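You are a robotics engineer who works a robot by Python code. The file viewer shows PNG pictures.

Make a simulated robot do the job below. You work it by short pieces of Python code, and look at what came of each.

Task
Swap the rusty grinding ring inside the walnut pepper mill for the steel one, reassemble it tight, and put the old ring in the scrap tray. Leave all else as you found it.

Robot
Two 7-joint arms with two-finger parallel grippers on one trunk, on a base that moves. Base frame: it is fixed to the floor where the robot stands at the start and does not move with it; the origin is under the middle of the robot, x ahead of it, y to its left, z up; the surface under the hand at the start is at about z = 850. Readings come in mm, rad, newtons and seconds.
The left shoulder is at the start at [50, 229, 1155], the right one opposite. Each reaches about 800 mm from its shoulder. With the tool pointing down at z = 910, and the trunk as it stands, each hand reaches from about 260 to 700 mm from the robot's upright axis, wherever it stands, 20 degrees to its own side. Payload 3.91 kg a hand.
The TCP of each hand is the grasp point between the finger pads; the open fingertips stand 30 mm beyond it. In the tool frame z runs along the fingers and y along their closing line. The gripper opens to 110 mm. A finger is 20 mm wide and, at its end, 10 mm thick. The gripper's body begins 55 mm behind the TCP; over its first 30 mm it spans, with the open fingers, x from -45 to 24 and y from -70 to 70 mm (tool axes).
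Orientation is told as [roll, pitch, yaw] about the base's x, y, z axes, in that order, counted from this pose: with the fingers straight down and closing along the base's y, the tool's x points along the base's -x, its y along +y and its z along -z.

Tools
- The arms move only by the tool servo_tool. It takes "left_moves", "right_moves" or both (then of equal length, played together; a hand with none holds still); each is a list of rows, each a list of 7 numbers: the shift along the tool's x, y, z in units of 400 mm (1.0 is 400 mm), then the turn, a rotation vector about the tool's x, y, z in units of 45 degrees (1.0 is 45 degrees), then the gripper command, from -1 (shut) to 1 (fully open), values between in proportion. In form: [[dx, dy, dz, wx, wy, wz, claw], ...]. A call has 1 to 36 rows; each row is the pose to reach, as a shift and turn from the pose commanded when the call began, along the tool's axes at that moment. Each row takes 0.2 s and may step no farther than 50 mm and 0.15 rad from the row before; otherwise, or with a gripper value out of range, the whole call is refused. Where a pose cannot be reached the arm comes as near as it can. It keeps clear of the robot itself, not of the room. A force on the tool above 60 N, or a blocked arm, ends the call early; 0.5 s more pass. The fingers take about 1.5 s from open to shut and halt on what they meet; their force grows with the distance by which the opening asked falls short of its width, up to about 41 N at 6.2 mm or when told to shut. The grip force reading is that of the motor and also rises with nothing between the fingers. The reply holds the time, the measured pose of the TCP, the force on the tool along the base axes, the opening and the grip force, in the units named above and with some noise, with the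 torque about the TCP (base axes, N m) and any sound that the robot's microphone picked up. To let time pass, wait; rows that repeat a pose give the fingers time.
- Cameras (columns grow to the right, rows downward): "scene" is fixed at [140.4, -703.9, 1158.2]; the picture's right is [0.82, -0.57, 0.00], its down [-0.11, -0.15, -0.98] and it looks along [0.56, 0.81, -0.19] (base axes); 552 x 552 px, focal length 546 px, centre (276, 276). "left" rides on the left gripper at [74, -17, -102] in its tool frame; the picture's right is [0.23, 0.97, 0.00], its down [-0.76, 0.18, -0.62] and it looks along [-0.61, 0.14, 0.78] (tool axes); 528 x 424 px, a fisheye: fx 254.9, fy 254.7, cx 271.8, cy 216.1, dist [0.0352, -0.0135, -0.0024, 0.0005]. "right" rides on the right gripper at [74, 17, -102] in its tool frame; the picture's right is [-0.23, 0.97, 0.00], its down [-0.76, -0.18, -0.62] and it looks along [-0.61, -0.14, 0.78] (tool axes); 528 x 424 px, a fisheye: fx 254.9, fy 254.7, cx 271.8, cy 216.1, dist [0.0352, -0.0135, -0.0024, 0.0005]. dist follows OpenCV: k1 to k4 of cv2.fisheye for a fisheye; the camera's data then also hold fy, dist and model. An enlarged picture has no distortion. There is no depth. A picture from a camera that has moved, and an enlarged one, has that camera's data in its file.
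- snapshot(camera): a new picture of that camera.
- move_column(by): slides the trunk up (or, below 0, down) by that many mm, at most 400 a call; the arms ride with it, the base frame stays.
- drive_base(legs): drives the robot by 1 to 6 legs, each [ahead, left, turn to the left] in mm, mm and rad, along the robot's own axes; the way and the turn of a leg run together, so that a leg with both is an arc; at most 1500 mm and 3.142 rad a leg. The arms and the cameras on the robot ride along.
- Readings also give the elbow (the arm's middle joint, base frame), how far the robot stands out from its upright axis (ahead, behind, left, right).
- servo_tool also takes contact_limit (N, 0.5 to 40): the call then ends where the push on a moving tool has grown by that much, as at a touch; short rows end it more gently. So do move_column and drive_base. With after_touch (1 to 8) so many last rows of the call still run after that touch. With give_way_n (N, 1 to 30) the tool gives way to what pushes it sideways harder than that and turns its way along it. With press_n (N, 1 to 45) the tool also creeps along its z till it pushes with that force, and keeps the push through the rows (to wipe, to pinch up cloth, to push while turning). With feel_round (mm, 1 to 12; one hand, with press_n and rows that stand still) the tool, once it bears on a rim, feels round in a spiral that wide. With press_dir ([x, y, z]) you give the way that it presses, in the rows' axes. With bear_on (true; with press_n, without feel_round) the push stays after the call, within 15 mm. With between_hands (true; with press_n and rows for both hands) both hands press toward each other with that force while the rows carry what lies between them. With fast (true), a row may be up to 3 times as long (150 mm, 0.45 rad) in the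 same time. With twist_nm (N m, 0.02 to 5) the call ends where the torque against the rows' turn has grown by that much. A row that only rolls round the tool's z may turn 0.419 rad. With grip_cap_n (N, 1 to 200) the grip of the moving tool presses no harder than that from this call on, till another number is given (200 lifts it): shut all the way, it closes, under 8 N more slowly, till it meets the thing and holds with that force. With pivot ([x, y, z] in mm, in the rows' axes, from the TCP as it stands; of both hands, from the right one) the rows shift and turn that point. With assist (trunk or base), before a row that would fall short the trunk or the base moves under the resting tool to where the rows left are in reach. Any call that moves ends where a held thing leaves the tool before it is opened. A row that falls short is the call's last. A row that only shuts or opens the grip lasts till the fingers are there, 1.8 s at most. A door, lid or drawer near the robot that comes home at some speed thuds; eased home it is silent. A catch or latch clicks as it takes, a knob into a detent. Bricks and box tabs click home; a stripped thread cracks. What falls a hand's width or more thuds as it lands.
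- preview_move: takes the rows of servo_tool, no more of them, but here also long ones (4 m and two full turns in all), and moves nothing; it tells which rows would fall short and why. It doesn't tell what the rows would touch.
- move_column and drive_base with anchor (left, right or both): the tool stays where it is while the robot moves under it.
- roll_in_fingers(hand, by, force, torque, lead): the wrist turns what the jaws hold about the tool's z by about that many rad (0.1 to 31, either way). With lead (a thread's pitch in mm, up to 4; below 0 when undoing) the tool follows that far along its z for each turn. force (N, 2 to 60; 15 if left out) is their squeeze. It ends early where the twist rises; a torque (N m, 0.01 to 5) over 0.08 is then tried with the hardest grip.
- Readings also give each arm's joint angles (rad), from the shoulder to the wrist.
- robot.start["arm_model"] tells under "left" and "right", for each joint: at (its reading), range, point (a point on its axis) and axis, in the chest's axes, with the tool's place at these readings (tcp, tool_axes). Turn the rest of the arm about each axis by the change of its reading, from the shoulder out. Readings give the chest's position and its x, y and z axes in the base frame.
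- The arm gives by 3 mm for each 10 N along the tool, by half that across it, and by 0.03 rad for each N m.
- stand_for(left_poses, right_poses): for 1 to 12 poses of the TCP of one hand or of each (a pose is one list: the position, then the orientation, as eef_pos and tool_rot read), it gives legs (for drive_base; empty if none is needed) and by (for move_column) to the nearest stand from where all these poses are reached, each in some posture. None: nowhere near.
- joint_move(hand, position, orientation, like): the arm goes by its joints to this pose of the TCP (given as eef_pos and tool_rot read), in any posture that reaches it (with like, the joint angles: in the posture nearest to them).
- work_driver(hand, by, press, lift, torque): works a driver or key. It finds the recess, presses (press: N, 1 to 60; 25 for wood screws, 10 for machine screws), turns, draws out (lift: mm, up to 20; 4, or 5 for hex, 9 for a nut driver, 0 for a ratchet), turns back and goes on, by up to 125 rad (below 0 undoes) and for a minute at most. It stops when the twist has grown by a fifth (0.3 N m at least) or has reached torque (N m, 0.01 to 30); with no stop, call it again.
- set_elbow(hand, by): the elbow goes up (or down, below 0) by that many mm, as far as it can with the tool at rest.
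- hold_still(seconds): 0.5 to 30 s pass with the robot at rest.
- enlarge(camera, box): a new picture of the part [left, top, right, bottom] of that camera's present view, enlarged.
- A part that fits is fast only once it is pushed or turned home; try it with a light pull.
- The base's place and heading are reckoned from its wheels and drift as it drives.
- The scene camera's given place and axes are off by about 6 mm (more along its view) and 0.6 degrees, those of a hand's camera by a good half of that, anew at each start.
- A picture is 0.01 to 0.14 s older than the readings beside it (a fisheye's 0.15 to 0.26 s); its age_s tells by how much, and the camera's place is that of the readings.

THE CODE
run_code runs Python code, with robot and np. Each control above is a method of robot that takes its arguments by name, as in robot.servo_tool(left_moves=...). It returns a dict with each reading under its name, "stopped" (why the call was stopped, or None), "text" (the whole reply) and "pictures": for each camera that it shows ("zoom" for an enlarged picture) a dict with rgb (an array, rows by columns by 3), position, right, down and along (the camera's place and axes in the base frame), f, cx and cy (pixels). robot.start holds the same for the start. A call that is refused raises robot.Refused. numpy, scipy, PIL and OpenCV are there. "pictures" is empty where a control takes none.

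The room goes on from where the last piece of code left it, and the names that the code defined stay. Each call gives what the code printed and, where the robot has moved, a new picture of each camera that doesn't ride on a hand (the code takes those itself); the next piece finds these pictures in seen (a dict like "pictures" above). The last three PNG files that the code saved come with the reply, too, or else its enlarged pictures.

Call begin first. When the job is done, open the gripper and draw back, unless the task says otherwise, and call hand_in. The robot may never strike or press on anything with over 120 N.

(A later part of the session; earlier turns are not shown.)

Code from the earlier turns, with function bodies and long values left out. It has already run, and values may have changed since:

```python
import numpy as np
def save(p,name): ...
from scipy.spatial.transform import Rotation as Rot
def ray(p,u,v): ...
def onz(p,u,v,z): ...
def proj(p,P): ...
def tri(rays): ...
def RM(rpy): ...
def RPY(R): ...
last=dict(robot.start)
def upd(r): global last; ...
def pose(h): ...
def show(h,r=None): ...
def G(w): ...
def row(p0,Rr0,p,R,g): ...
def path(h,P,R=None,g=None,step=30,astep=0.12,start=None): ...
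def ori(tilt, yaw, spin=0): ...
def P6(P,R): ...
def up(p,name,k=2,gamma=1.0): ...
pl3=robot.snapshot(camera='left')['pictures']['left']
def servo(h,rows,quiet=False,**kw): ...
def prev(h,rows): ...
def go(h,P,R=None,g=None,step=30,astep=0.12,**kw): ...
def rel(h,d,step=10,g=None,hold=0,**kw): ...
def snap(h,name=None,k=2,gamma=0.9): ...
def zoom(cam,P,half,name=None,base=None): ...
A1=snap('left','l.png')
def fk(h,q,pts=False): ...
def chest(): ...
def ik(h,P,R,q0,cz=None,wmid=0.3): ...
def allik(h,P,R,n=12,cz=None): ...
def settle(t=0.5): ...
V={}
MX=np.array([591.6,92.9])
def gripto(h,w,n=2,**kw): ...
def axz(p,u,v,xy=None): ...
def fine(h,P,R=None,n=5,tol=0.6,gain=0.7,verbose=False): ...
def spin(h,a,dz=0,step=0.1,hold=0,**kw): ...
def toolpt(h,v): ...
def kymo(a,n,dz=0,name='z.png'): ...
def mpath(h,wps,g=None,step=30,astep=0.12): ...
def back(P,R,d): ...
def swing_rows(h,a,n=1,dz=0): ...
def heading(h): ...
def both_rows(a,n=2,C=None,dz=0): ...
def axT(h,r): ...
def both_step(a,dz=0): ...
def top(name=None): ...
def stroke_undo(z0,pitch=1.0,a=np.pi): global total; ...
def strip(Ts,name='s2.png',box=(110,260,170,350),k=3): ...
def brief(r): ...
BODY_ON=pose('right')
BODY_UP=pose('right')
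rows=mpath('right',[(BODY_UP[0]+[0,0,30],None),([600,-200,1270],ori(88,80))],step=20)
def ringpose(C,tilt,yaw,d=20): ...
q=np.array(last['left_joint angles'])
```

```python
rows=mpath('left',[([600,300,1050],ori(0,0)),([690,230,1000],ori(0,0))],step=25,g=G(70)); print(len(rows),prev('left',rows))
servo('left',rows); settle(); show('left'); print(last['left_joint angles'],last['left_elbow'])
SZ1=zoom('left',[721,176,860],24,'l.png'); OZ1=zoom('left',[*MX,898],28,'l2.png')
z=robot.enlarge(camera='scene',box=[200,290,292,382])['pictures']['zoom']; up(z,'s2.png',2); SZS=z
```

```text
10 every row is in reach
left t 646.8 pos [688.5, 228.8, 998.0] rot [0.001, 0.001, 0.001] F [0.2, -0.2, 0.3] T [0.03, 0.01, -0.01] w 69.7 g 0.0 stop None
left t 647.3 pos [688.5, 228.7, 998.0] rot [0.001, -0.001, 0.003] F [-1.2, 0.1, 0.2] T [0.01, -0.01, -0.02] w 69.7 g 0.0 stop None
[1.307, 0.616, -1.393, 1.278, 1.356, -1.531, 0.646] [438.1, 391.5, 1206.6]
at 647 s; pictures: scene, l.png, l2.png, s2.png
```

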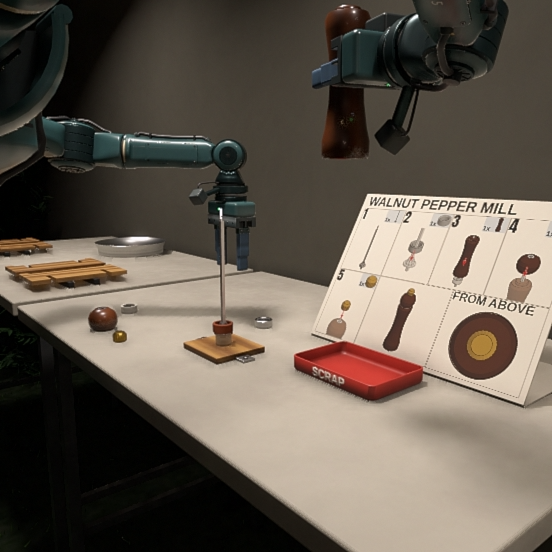

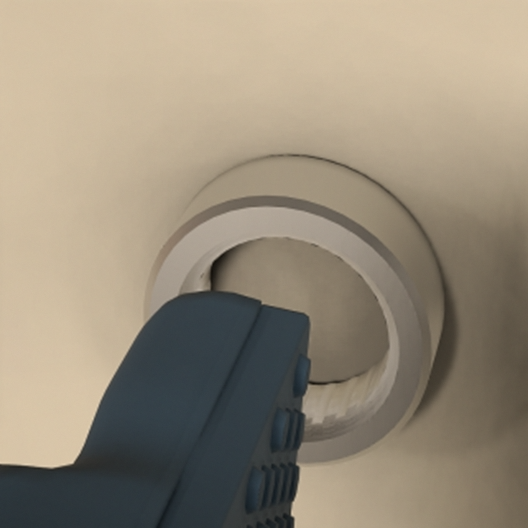

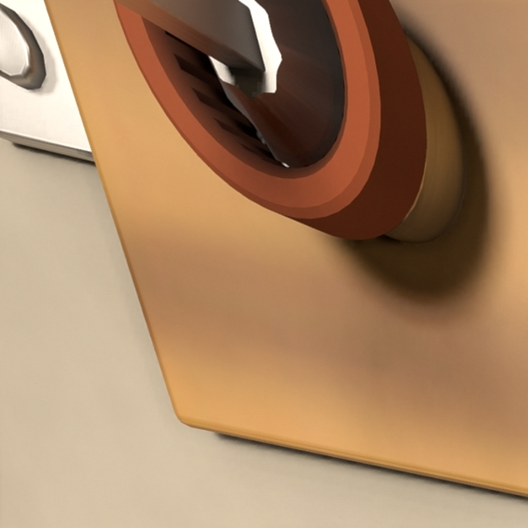

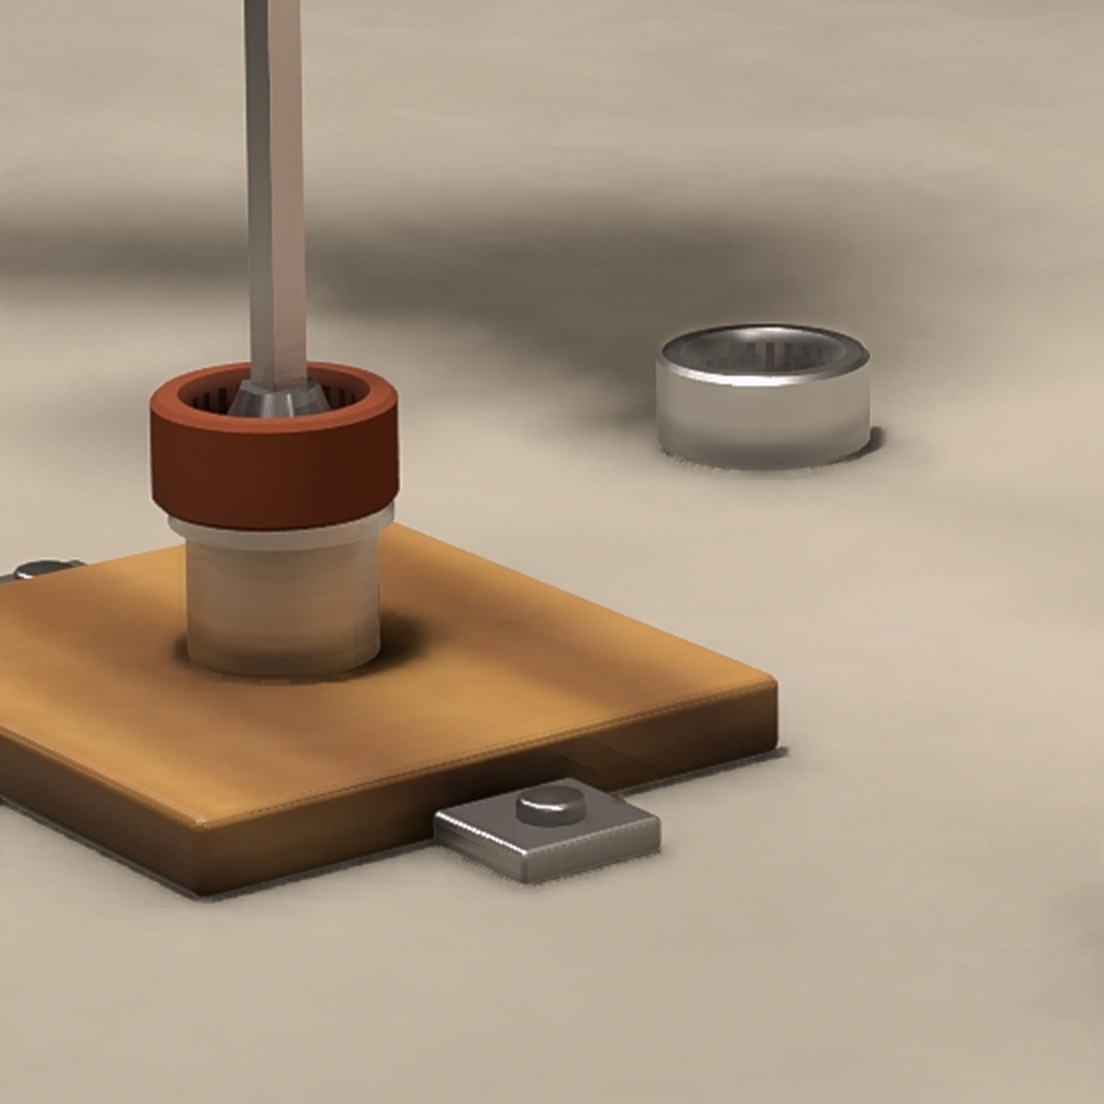

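```python
for nm,(u0,u1,v) in dict(ringtop=(165,385,393),ringbot=(155,398,500),flange=(169,394,520),pedbot=(188,380,650)).items():
    a=axz(SZS,u0/2,v/2);b=axz(SZS,u1/2,v/2); print(nm,round((a[0]+b[0])/2,1),'dia',round(b[1]-a[1],1),'off',round((a[1]+b[1])/2,1))
SV={}
for yaw,P in ((0,[715,190,960]),(-75,[715,195,960])):
    rows=path('left',P,ori(0,yaw),step=20); print(prev('left',rows))
    servo('left',rows,contact_limit=6); settle(0.6); show('left')
    SV[yaw]=zoom('left',[724,175,860],30,f'z{yaw}.png')
```

```text
ringtop 903.2 dia 31.5 off -7.9
ringbot 887.3 dia 34.9 off -8.0
flange 884.2 dia 32.3 off -7.3
pedbot 864.6 dia 27.7 off -7.3
every row is in reach
left t 650.2 pos [715.1, 189.3, 959.8] rot [0.001, -0.002, -0.007] F [0.2, -0.1, -0.2] T [-0.01, 0.0, 0.0] w 69.7 g 0.0 stop None
left t 650.8 pos [715.0, 189.3, 959.9] rot [0.001, -0.002, -0.007] F [0.6, 0.1, -0.7] T [-0.02, 0.0, -0.01] w 69.7 g 0.0 stop None
every row is in reach
left t 653.5 pos [715.5, 194.5, 960.3] rot [0.0, -0.005, -1.307] F [-1.2, 0.5, 0.6] T [-0.01, 0.0, -0.01] w 69.7 g 0.1 stop None
left t 654.1 pos [715.2, 194.7, 960.3] rot [0.0, -0.005, -1.306] F [-0.2, -0.1, -0.4] T [-0.03, -0.05, -0.02] w 69.7 g 0.0 stop None
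at 654 s; pictures: scene, z0.png, z-75.png
```

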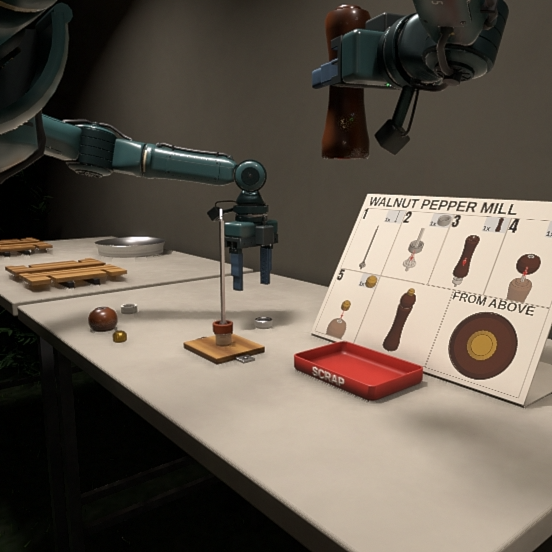

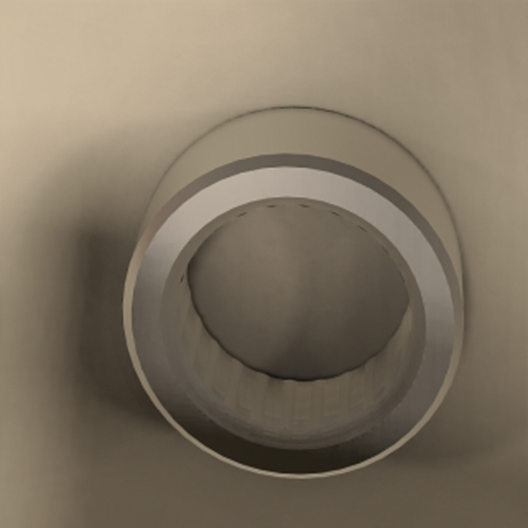

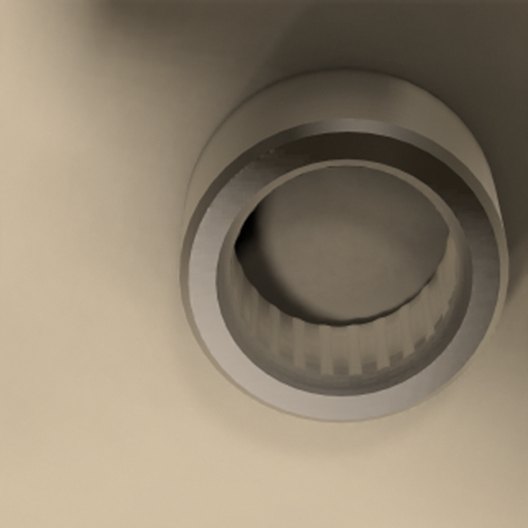

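```python
a=onz(SV[0],293,320,866.3)[:2]; b=onz(SV[-75],344,276,866.3)[:2]; print(a,b)
Q=Rot.from_euler('z',-75,degrees=True).as_matrix()[:2,:2]
e=np.linalg.solve(np.eye(2)-Q,a-b); print('e',e,'ring',a-e); STEEL=a-e
def hv(y): return np.array([np.cos(np.radians(y)),np.sin(np.radians(y))])
RY=-20; Rr=ori(45,RY)
OLD=np.array([*(np.array([590.8,93.5])-14.1*hv(RY)),914.5])
pre=OLD-np.r_[65*hv(RY),-10]
rows=mpath('left',[([660,270,1010],ori(10,-30)),([560,230,1000],Rr),(pre,Rr)],step=25,g=G(60)); print(len(rows),prev('left',rows))
```

```text
[725.36 177.84] [730.34 181.76]
e [-5.05  1.28] ring [730.41 176.55]
19 every row is in reach
at 654 s; pictures: scene
```

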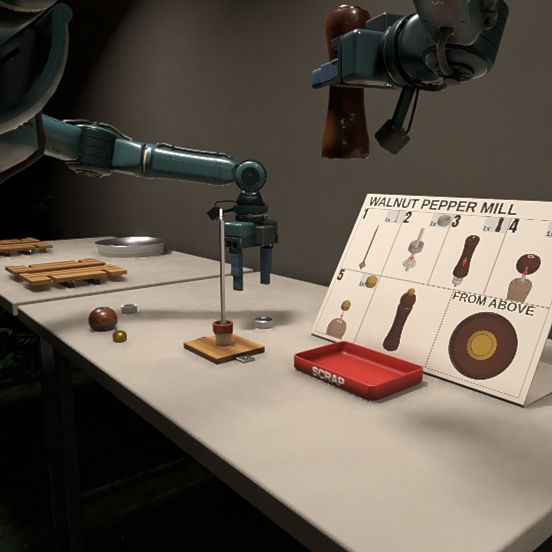

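```python
servo('left',rows,contact_limit=6)
fine('left',pre,Rr,n=3); print(last['left_joint angles'],last['left_elbow'])
snap('left','l.png'); zoom('scene',[560,100,910],70,'s2.png');
```

```text
left t 668.6 pos [515.7, 123.1, 924.9] rot [0.001, -0.782, -0.352] F [-0.3, 0.2, 0.2] T [0.01, 0.0, 0.02] w 59.7 g 0.0 stop None
left t 672.3 pos [515.0, 119.7, 923.3] rot [0.0, -0.787, -0.346] F [0.3, -0.3, 1.1] T [0.03, -0.01, 0.03] w 59.7 g 0.1 stop None
[0.672, 0.871, -1.452, 2.241, 0.028, -1.122, 1.234] [316.5, 455.4, 1100.3]
at 672 s; pictures: scene, l.png, s2.png
```

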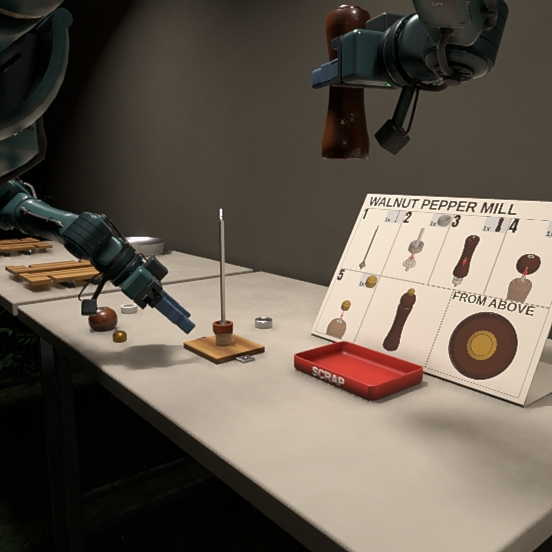

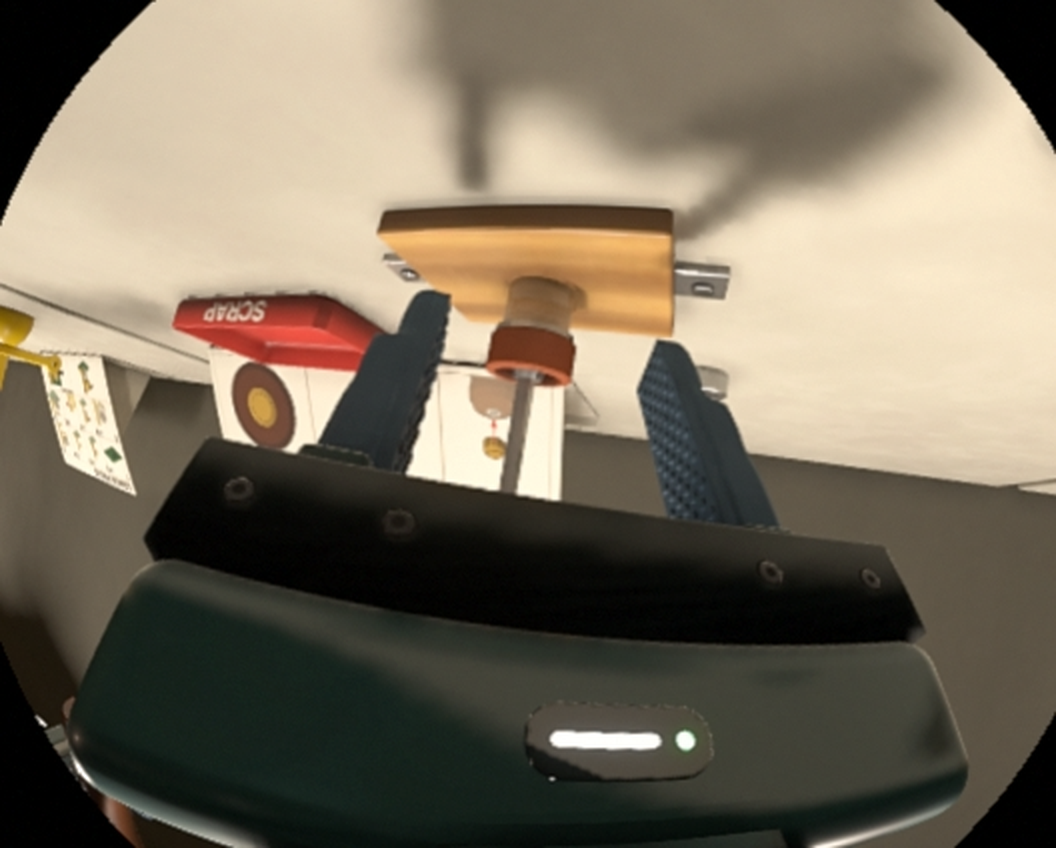

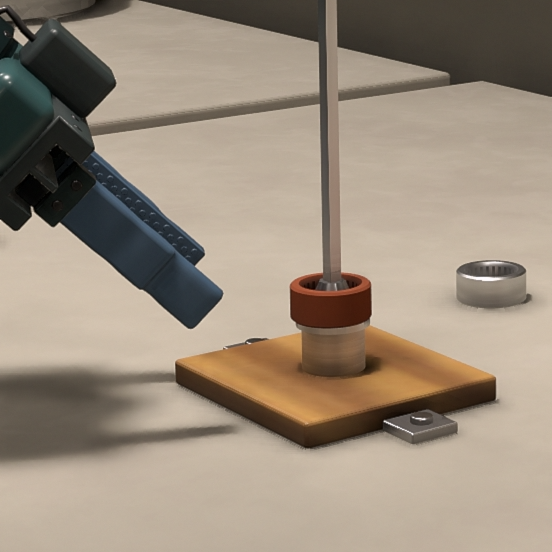

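```python
go('left',OLD,Rr,step=4,contact_limit=3)
fine('left',OLD,Rr,n=4)
zoom('left',[*MX,895],70,'l.png'); zoom('scene',[580,100,925],50,'s2.png');
```

```text
left t 676.2 pos [578.6, 96.6, 916.8] rot [0.001, -0.787, -0.353] F [0.3, -0.5, 0.7] T [-0.01, -0.05, -0.01] w 59.7 g 0.1 stop None
left t 680.8 pos [577.7, 99.4, 913.9] rot [0.0, -0.787, -0.347] F [-0.7, 0.4, 0.4] T [-0.03, -0.02, -0.01] w 59.7 g 0.0 stop None
at 681 s; pictures: scene, l.png, s2.png
```

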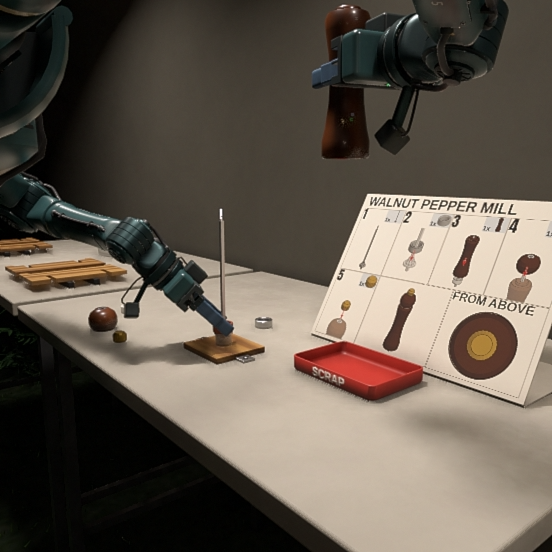

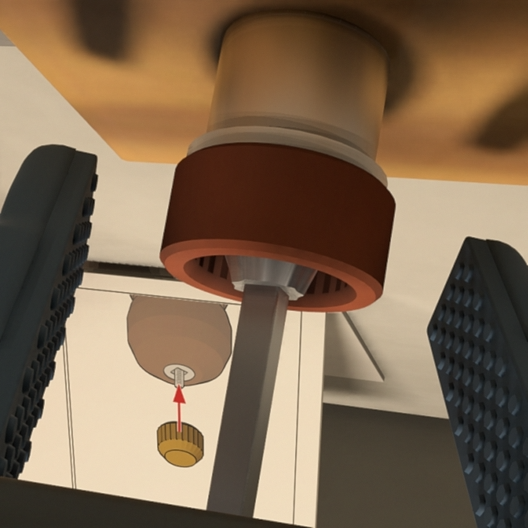

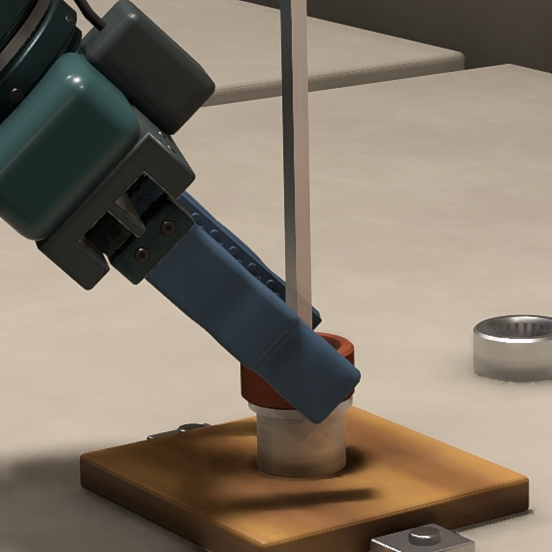

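```python
gripto('left',42); gripto('left',0,grip_cap_n=18); settle(); show('left'); OLD_ON=pose('left')
OLD_ON_Z=zoom('left',[*MX,895],70,'l0.png')
rel('left',[0,0,4],step=1,hold=2,contact_limit=3); print(last['left_mean force'])
rel('left',[0,0,20],step=2,hold=2,contact_limit=3); print(last['left_mean force'])
zoom('left',[*MX,910],70,'l.png'); zoom('scene',[580,100,925],50,'s2.png');
```

```text
left t 682.0 pos [578.1, 99.1, 914.2] rot [0.004, -0.779, -0.352] F [-0.2, -0.6, 0.3] T [0.02, 0.0, -0.02] w 41.5 g 0.0 stop None
left t 683.0 pos [578.2, 99.0, 914.1] rot [0.004, -0.779, -0.352] F [0.2, -0.1, -0.1] T [0.02, 0.02, -0.03] w 35.5 g 15.1 stop None
left t 683.5 pos [578.2, 99.0, 914.1] rot [0.004, -0.779, -0.352] F [0.1, 0.3, -0.1] T [-0.04, -0.01, -0.04] w 35.5 g 15.1 stop None
left t 684.9 pos [576.5, 97.6, 918.4] rot [0.003, -0.779, -0.353] F [0.0, 0.0, -0.2] T [0.0, 0.0, 0.01] w 35.5 g 14.4 stop None
[-0.57, 0.18, -0.34]
left t 687.5 pos [576.3, 98.2, 938.0] rot [0.003, -0.779, -0.353] F [-0.2, -0.5, -0.5] T [0.01, 0.03, 0.01] w 35.5 g 14.3 stop None
[-0.13, -0.02, -0.78]
at 688 s; pictures: scene, l0.png, l.png, s2.png
```

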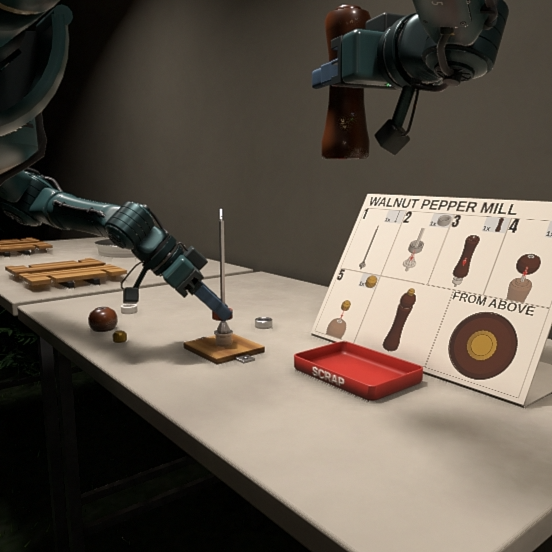

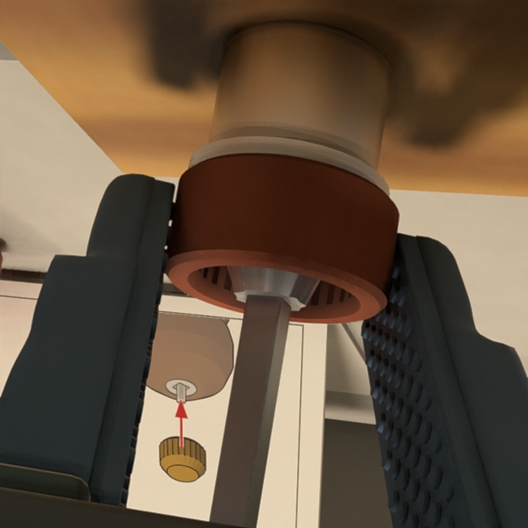

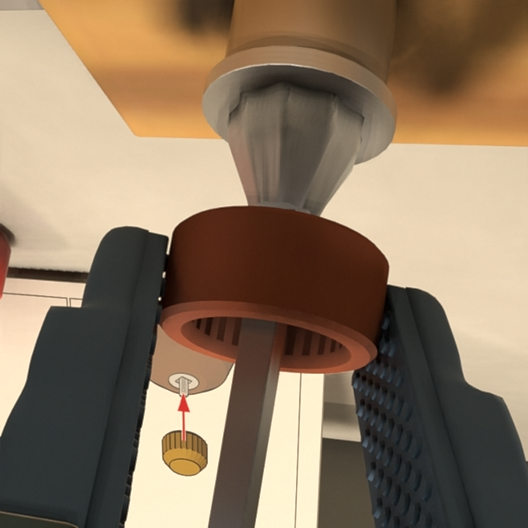

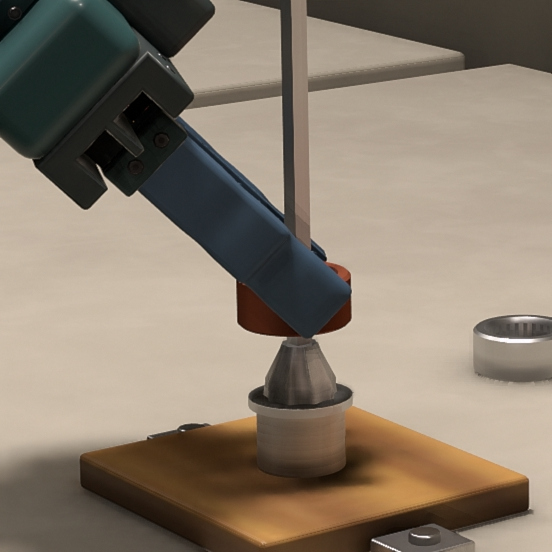

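```python
xy=OLD_ON[0][:2]+[-0.3,-0.5]
print(prev('left',path('left',[*xy,1150],Rr,step=10)))
for z in (1010,1080,1150):
    r=go('left',[*xy,z],Rr,step=5,contact_limit=3); settle(); print(last['left_eef_pos'],last['left_mean force'],last['left_joint angles'])
    if r.get('stopped'): break
OLD_UP=pose('left')
OLD_UP_Z=zoom('left',[*MX,1115],70,'l.png'); OLD_UP_S=zoom('scene',[585,95,1115],46,'s2.png');
```

```text
every row is in reach
left t 690.9 pos [578.1, 100.6, 1011.7] rot [0.003, -0.787, -0.352] F [0.3, 0.2, -1.4] T [0.02, -0.01, -0.01] w 35.5 g 14.6 stop None
[578.2, 100.4, 1011.5] [-0.2, -0.1, -0.54] [0.937, 0.787, -1.353, 2.211, 0.386, -1.23, 1.108]
left t 694.6 pos [578.0, 97.4, 1078.8] rot [0.001, -0.787, -0.352] F [0.3, 0.2, -0.6] T [-0.03, 0.02, 0.01] w 35.5 g 15.2 stop None
[578.0, 97.4, 1078.4] [0.08, 0.26, -0.88] [1.073, 0.778, -1.264, 2.286, 0.581, -1.367, 1.08]
left t 698.5 pos [578.4, 99.0, 1149.7] rot [-0.01, -0.784, -0.343] F [0.2, 0.0, -0.4] T [-0.03, 0.02, 0.02] w 35.5 g 15.0 stop None
[578.5, 99.0, 1149.4] [-0.35, -0.11, -0.36] [1.216, 0.754, -1.133, 2.306, 0.808, -1.496, 1.047]
at 699 s; pictures: scene, l.png, s2.png
```

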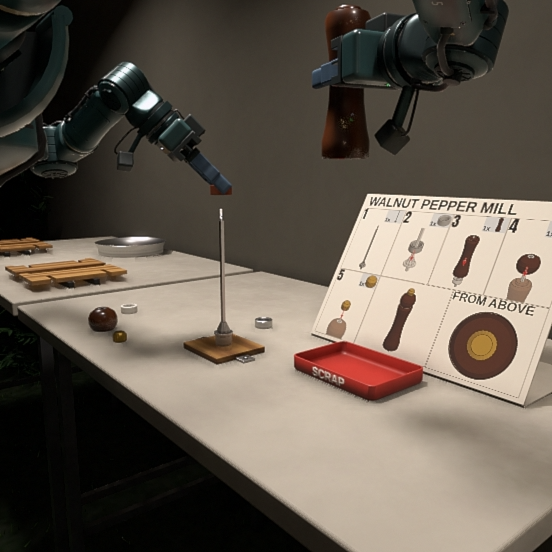

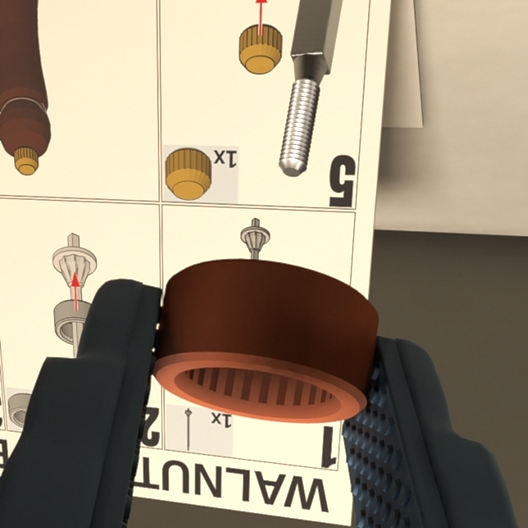

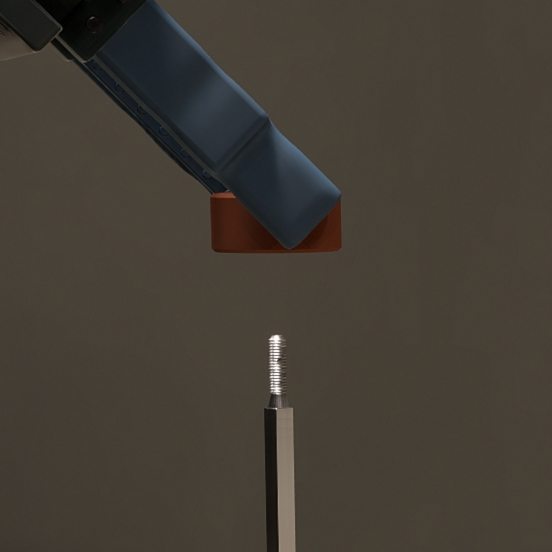

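```python
Rp=ori(45,-50)
PARK=np.array([475,-10,890])
rows=mpath('left',[([545,30,1160],Rp),([490,0,1130],Rp),([480,-8,1050],Rp),(PARK,Rp)],step=20); print(len(rows),prev('left',rows))
t=prev('left',rows)
if 'every row' in t:
    servo('left',rows,contact_limit=5)
    fine('left',PARK,Rp,n=2)
    rel('left',[0,0,-16],step=1,contact_limit=2.5); settle(); show('left')
    zoom('scene',[485,-20,870],46,'s2.png')
```

```text
23 every row is in reach
left t 714.9 pos [474.9, -9.9, 889.7] rot [-0.004, -0.784, -0.867] F [0.3, 0.5, -0.4] T [0.05, 0.03, 0.02] w 35.5 g 15.4 stop None
left t 716.4 pos [475.1, -10.4, 890.2] rot [-0.004, -0.784, -0.867] F [0.6, 0.5, -0.3] T [-0.01, 0.05, 0.03] w 35.5 g 15.0 stop None
left t 719.8 pos [475.8, -10.0, 878.6] rot [-0.003, -0.784, -0.866] F [-0.6, -0.2, 0.4] T [0.02, 0.03, 0.01] w 35.5 g 14.9 stop stopped in row 14 (left hand): the force on the tool changed by as much as was asked; the commanded pose now lies on the row's line, as far along as the tool got
  >> ["left joints allow a turn about the tool's z of: [5.061, -2.793]", "stopped in row 14 (left hand): the force on the tool changed by as much as was asked; the commanded pose now lies on the row's line, as far along as the tool got"]
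left t 720.3 pos [475.8, -10.1, 878.6] rot [-0.003, -0.784, -0.866] F [-0.4, 0.8, 0.9] T [0.01, -0.01, -0.02] w 35.5 g 15.0 stop None
at 720 s; pictures: scene, s2.png
```

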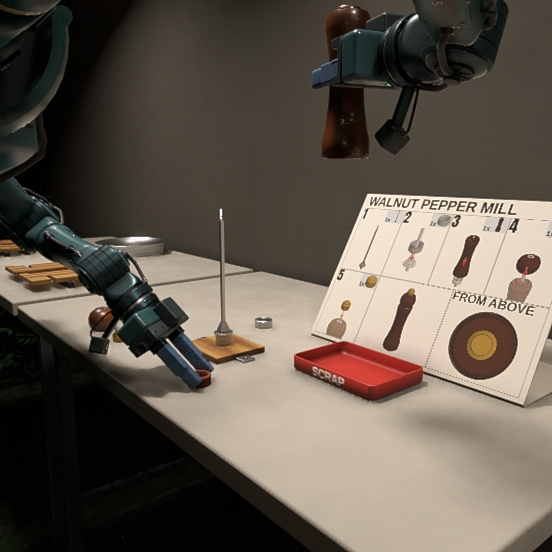

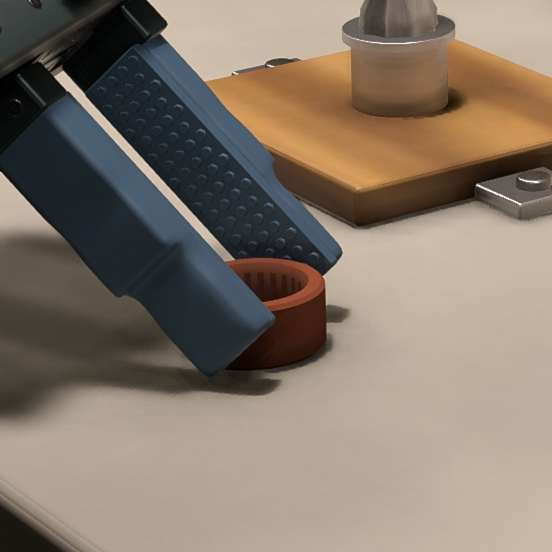

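```python
p,R=pose('left'); OLD_PARK=p[:2]+14.1*hv(-50); print(OLD_PARK)
gripto('left',56)
rel('left',[0,0,35],step=6,contact_limit=4)
Rt=ori(45,-40)
ST=np.array([*(STEEL-14.1*hv(-40)),880.3])
rows=mpath('left',[([478,-8,990],Rp),([475,130,1010],Rp),([540,250,1010],Rt),([680,235,970],Rt),(ST+[0,0,35],Rt)],step=25); t=prev('left',rows); print(len(rows),t)
if 'every row' in t:
    servo('left',rows,contact_limit=5)
    fine('left',ST+[0,0,25],Rt,n=3)
    zoom('scene',[720,180,880],46,'s2.png'); snap('left','l.png')
```

```text
[484.86 -20.9 ]
left t 721.0 pos [475.9, -10.1, 878.5] rot [-0.003, -0.784, -0.866] F [0.0, 0.3, -0.4] T [-0.02, 0.0, 0.0] w 56.4 g 0.1 stop None
left t 722.8 pos [474.5, -10.7, 916.2] rot [-0.002, -0.785, -0.868] F [0.8, 0.5, -0.1] T [0.0, -0.01, -0.03] w 56.4 g 0.1 stop None
25 every row is in reach
left t 746.5 pos [720.9, 184.2, 914.6] rot [0.002, -0.786, -0.701] F [-0.6, -0.2, -0.7] T [0.01, 0.0, 0.0] w 56.4 g 0.0 stop None
left t 750.0 pos [720.5, 185.3, 906.9] rot [0.002, -0.786, -0.701] F [1.0, 0.5, 0.0] T [0.01, 0.01, 0.0] w 56.4 g 0.1 stop None
at 750 s; pictures: scene, s2.png, l.png
```

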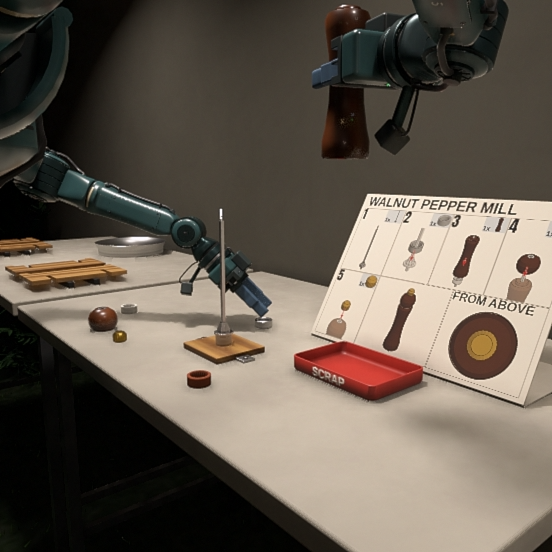

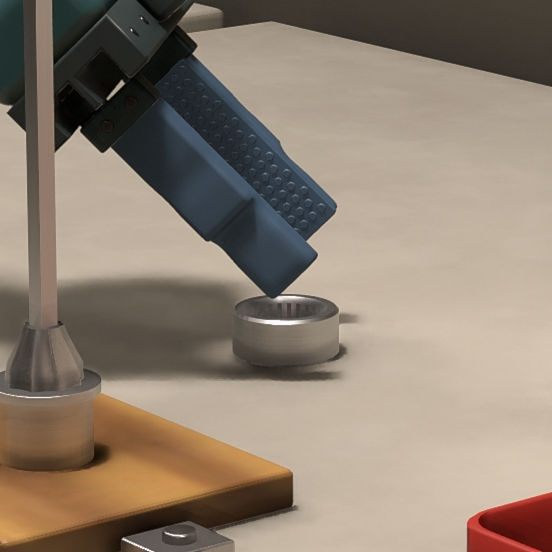

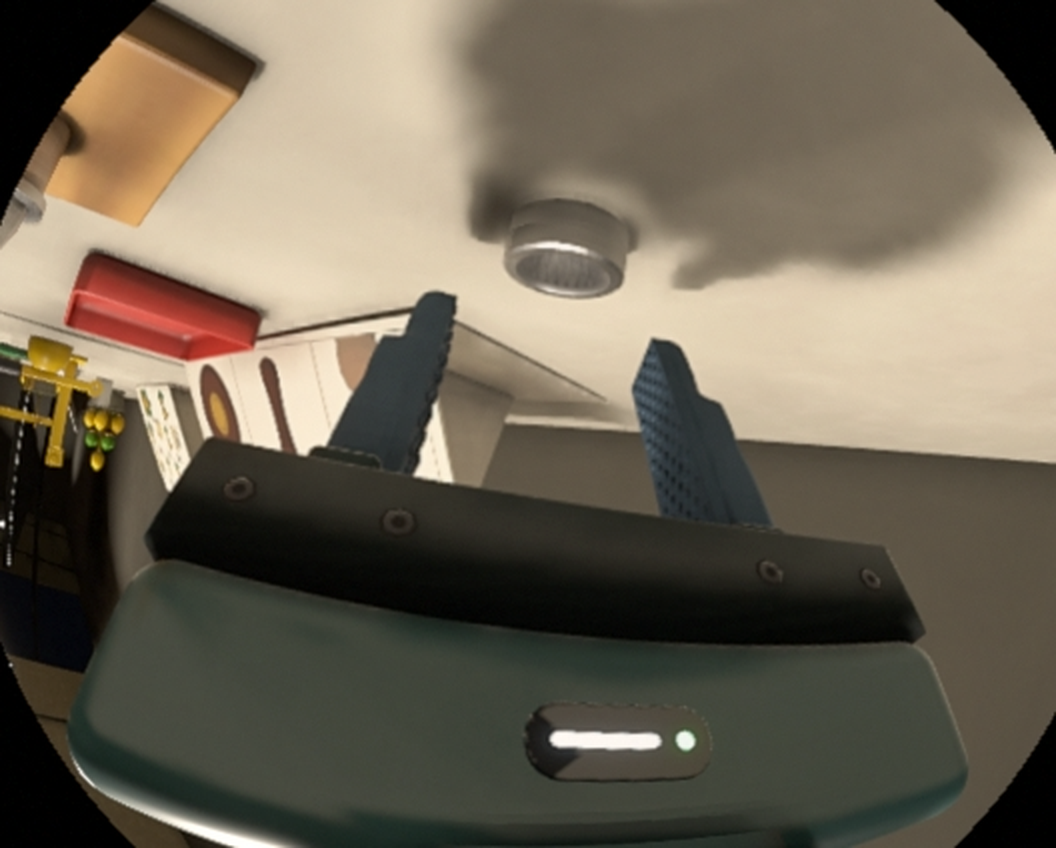

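```python
go('left',ST+[0,0,1.5],Rt,step=2,contact_limit=3)
fine('left',ST,Rt,n=3,tol=0.8)
gripto('left',42); gripto('left',0,grip_cap_n=18); settle(); show('left'); ST_ON=pose('left')
rel('left',[0,0,25],step=3,hold=2); print(last['left_mean force'])
def samebox(Z,cam='left'):
    k=Z['f']/254.9; u0=271.8-Z['cx']/k; v0=216.1-Z['cy']/k
    return u0,v0,k
print(samebox(OLD_UP_Z))
BOXR=[205,115,345,255]
STZ=robot.enlarge(camera='left',box=BOXR)['pictures']['zoom']; save(STZ,'l.png'); print(STZ['f'],STZ['cx'],STZ['cy'],OLD_UP_Z['f'],OLD_UP_Z['cx'],OLD_UP_Z['cy'])
zoom('scene',[720,180,880],46,'s2.png');
```

```text
left t 753.0 pos [720.2, 186.3, 880.9] rot [0.002, -0.786, -0.701] F [0.6, -0.7, -0.7] T [-0.01, 0.03, -0.03] w 56.4 g 0.0 stop None
left t 755.4 pos [719.8, 186.0, 880.3] rot [0.001, -0.785, -0.702] F [-0.1, -0.3, -0.1] T [0.02, 0.03, 0.0] w 56.4 g 0.1 stop None
left t 757.1 pos [720.0, 186.2, 880.0] rot [0.001, -0.785, -0.702] F [-0.4, 0.4, -0.5] T [0.03, -0.01, 0.03] w 42.1 g 0.0 stop None
left t 758.3 pos [720.1, 186.1, 880.0] rot [0.001, -0.785, -0.702] F [0.5, 0.5, 0.6] T [-0.01, 0.01, 0.01] w 35.3 g 16.2 stop None
left t 758.8 pos [720.1, 186.1, 880.0] rot [0.001, -0.785, -0.702] F [-0.7, 0.1, 0.9] T [0.02, -0.03, -0.04] w 35.2 g 16.5 stop None
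left t 761.1 pos [718.2, 185.7, 905.5] rot [0.001, -0.785, -0.702] F [-0.5, -0.5, -1.0] T [0.02, 0.0, -0.05] w 35.2 g 16.3 stop None
[0.05, -0.06, -1.06]
(198.10655200655202, 63.67296127296126, 3.3530796390741466)
893.0 251.3 384.6 854.7 247.1 511.1
at 761 s; pictures: scene, l.png, s2.png
```

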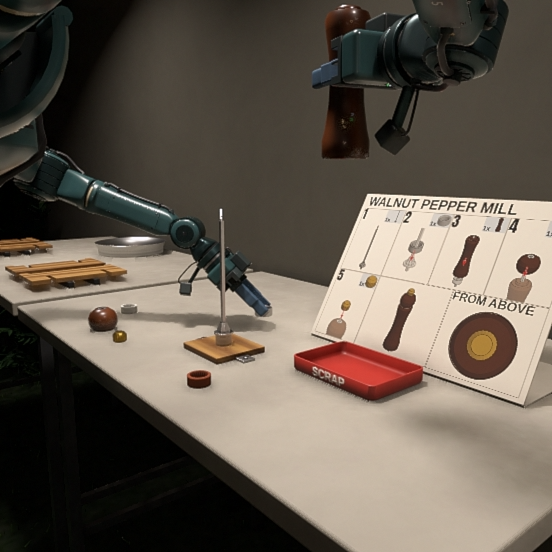

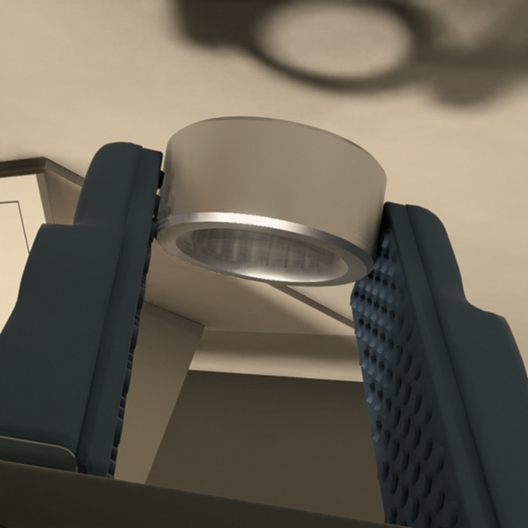

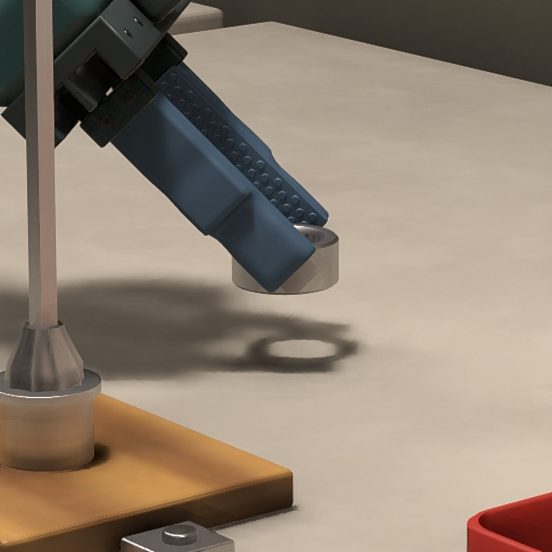

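```python
rows=mpath('left',[([700,215,1000],Rt),([660,200,1160],Rt),([*xy,1160],Rr)],step=25); t=prev('left',rows); print(len(rows),t)
if 'every row' in t:
    servo('left',rows)
    fine('left',[*xy,1135],Rr,n=4)
    zoom('left',[*MX,1105],70,'l.png'); zoom('scene',[585,95,1115],46,'s2.png')
```

```text
18 every row is in reach
left t 765.2 pos [577.5, 98.8, 1160.4] rot [0.0, -0.783, -0.351] F [0.6, -0.6, -0.8] T [0.04, -0.01, 0.02] w 35.2 g 16.4 stop None
left t 769.3 pos [577.8, 98.4, 1135.3] rot [-0.003, -0.788, -0.345] F [-0.1, -0.1, -1.5] T [0.01, 0.01, 0.0] w 35.2 g 17.0 stop None
at 769 s; pictures: scene, l.png, s2.png
```

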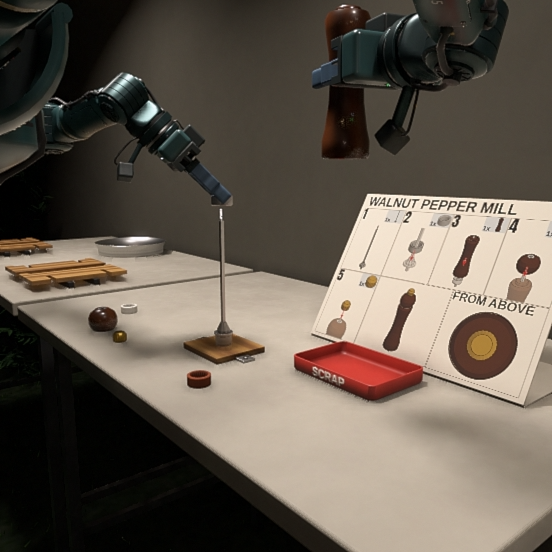

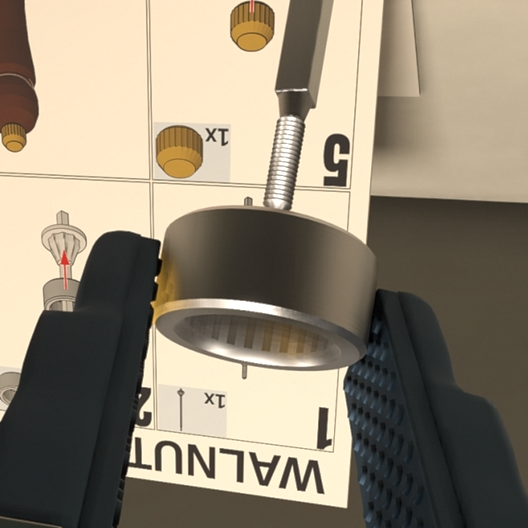

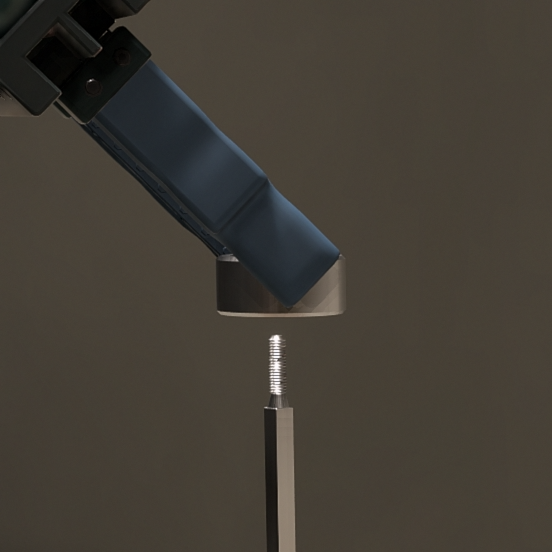

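```python
xy2=np.array([576.8,99.0])
for z in (1070,1000,940):
    r=go('left',[*xy2,z],Rr,step=5,contact_limit=3); settle(); print(last['left_eef_pos'],last['left_mean force'])
    if r.get('stopped'): break
fine('left',[*xy2,928],Rr,n=4)
zoom('left',[*MX,900],70,'l.png'); zoom('scene',[585,95,905],46,'s2.png');
```

```text
left t 772.5 pos [577.5, 100.2, 1071.1] rot [-0.003, -0.788, -0.345] F [0.2, -0.4, -0.3] T [0.01, 0.01, 0.04] w 35.2 g 16.5 stop None
[577.5, 100.3, 1071.1] [-0.14, -0.2, -0.53]
left t 776.5 pos [576.9, 97.6, 998.6] rot [0.005, -0.784, -0.355] F [-0.4, -0.8, -0.1] T [0.05, 0.0, 0.01] w 35.2 g 16.6 stop None
[577.1, 97.7, 998.3] [0.03, -0.18, -0.82]
left t 779.8 pos [576.8, 98.4, 939.8] rot [0.005, -0.784, -0.355] F [0.4, -0.3, -1.2] T [0.0, 0.01, -0.02] w 35.2 g 16.6 stop None
[576.5, 98.2, 940.1] [0.21, 0.33, -0.88]
left t 785.1 pos [578.3, 98.5, 928.3] rot [0.006, -0.784, -0.357] F [-0.2, 0.4, -0.3] T [-0.02, 0.04, -0.02] w 35.2 g 16.3 stop None
at 785 s; pictures: scene, l.png, s2.png
```

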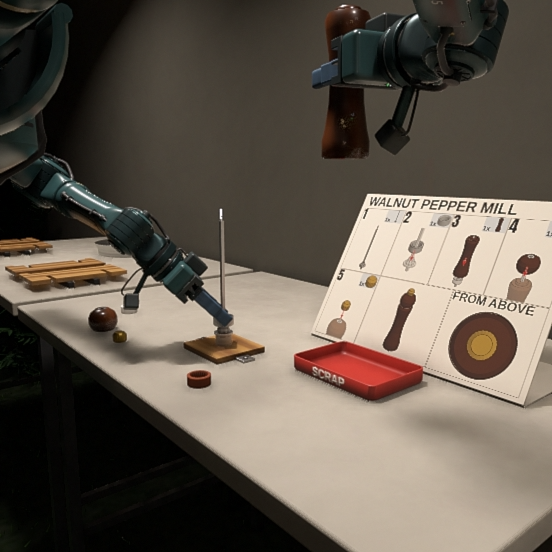

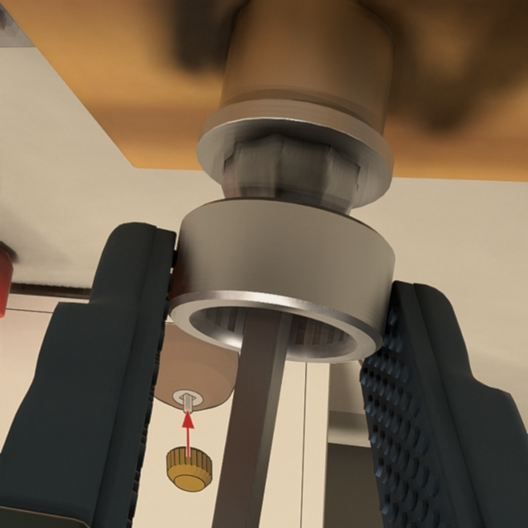

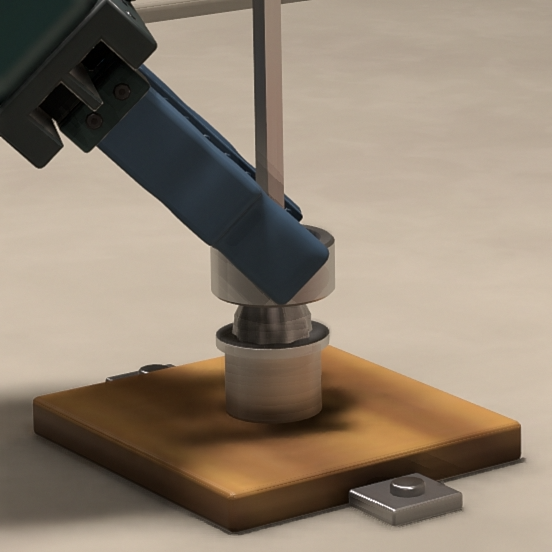

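```python
rel('left',[0,0,-17],step=0.7,contact_limit=3); settle(); show('left'); print(last['left_mean force'])
zoom('left',[*MX,895],70,'l.png'); zoom('scene',[585,95,905],46,'s2.png');
```

```text
left t 790.0 pos [577.0, 98.4, 916.1] rot [0.006, -0.783, -0.354] F [-0.4, -0.5, -0.1] T [-0.04, -0.02, 0.0] w 35.2 g 16.2 stop stopped in row 22 (left hand): the force on the tool changed by as much as was asked; the commanded pose now lies on the row's line, as far along as the tool got
  >> ["left joints allow a turn about the tool's z of: [5.236, -2.967]", "stopped in row 22 (left hand): the force on the tool changed by as much as was asked; the commanded pose now lies on the row's line, as far along as the tool got"]
left t 790.5 pos [577.1, 98.4, 916.1] rot [0.006, -0.782, -0.357] F [0.2, 0.1, -0.2] T [-0.01, 0.01, -0.01] w 35.2 g 16.4 stop None
[-0.01, -0.09, 0.17]
at 791 s; pictures: scene, l.png, s2.png
```

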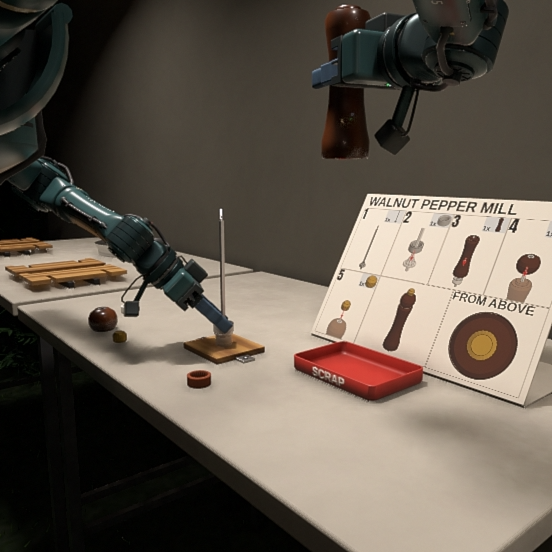

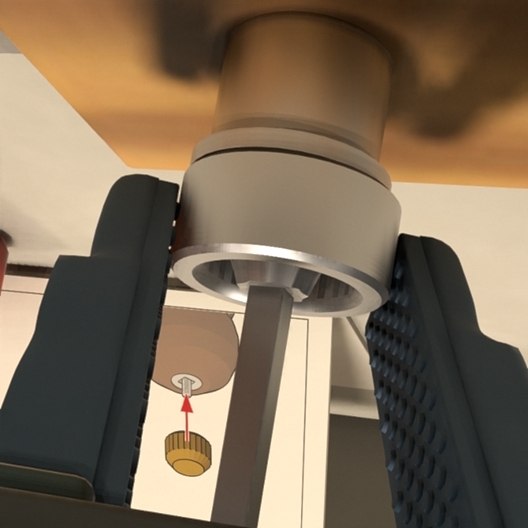

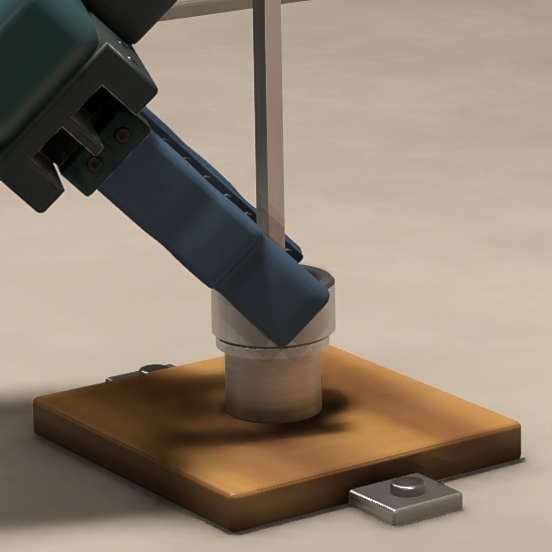

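```python
rel('left',[0,0,-1.5],step=0.5,hold=3); print(last['left_mean force'])
gripto('left',58); 
p,R=pose('left')
go('left',p-np.r_[70*hv(-20),-12],Rr,step=6,contact_limit=3)
z=robot.enlarge(camera='scene',box=[200,290,292,382])['pictures']['zoom']
strip([SZS,z],box=(150,360,50,240),k=4)
```

```text
left t 791.8 pos [577.3, 98.4, 916.0] rot [0.005, -0.786, -0.357] F [0.5, 0.2, 3.1] T [-0.05, -0.04, 0.01] w 35.2 g 16.0 stop None
[0.13, 0.31, 2.93]
left t 792.8 pos [577.1, 98.4, 913.8] rot [0.005, -0.786, -0.357] F [0.3, -0.9, -1.0] T [0.0, 0.01, 0.02] w 58.2 g 0.0 stop None
left t 796.2 pos [510.6, 123.9, 927.4] rot [-0.002, -0.784, -0.347] F [0.1, 0.4, -0.4] T [0.01, 0.02, 0.01] w 58.2 g 0.0 stop None
at 796 s; pictures: scene, s2.png
```

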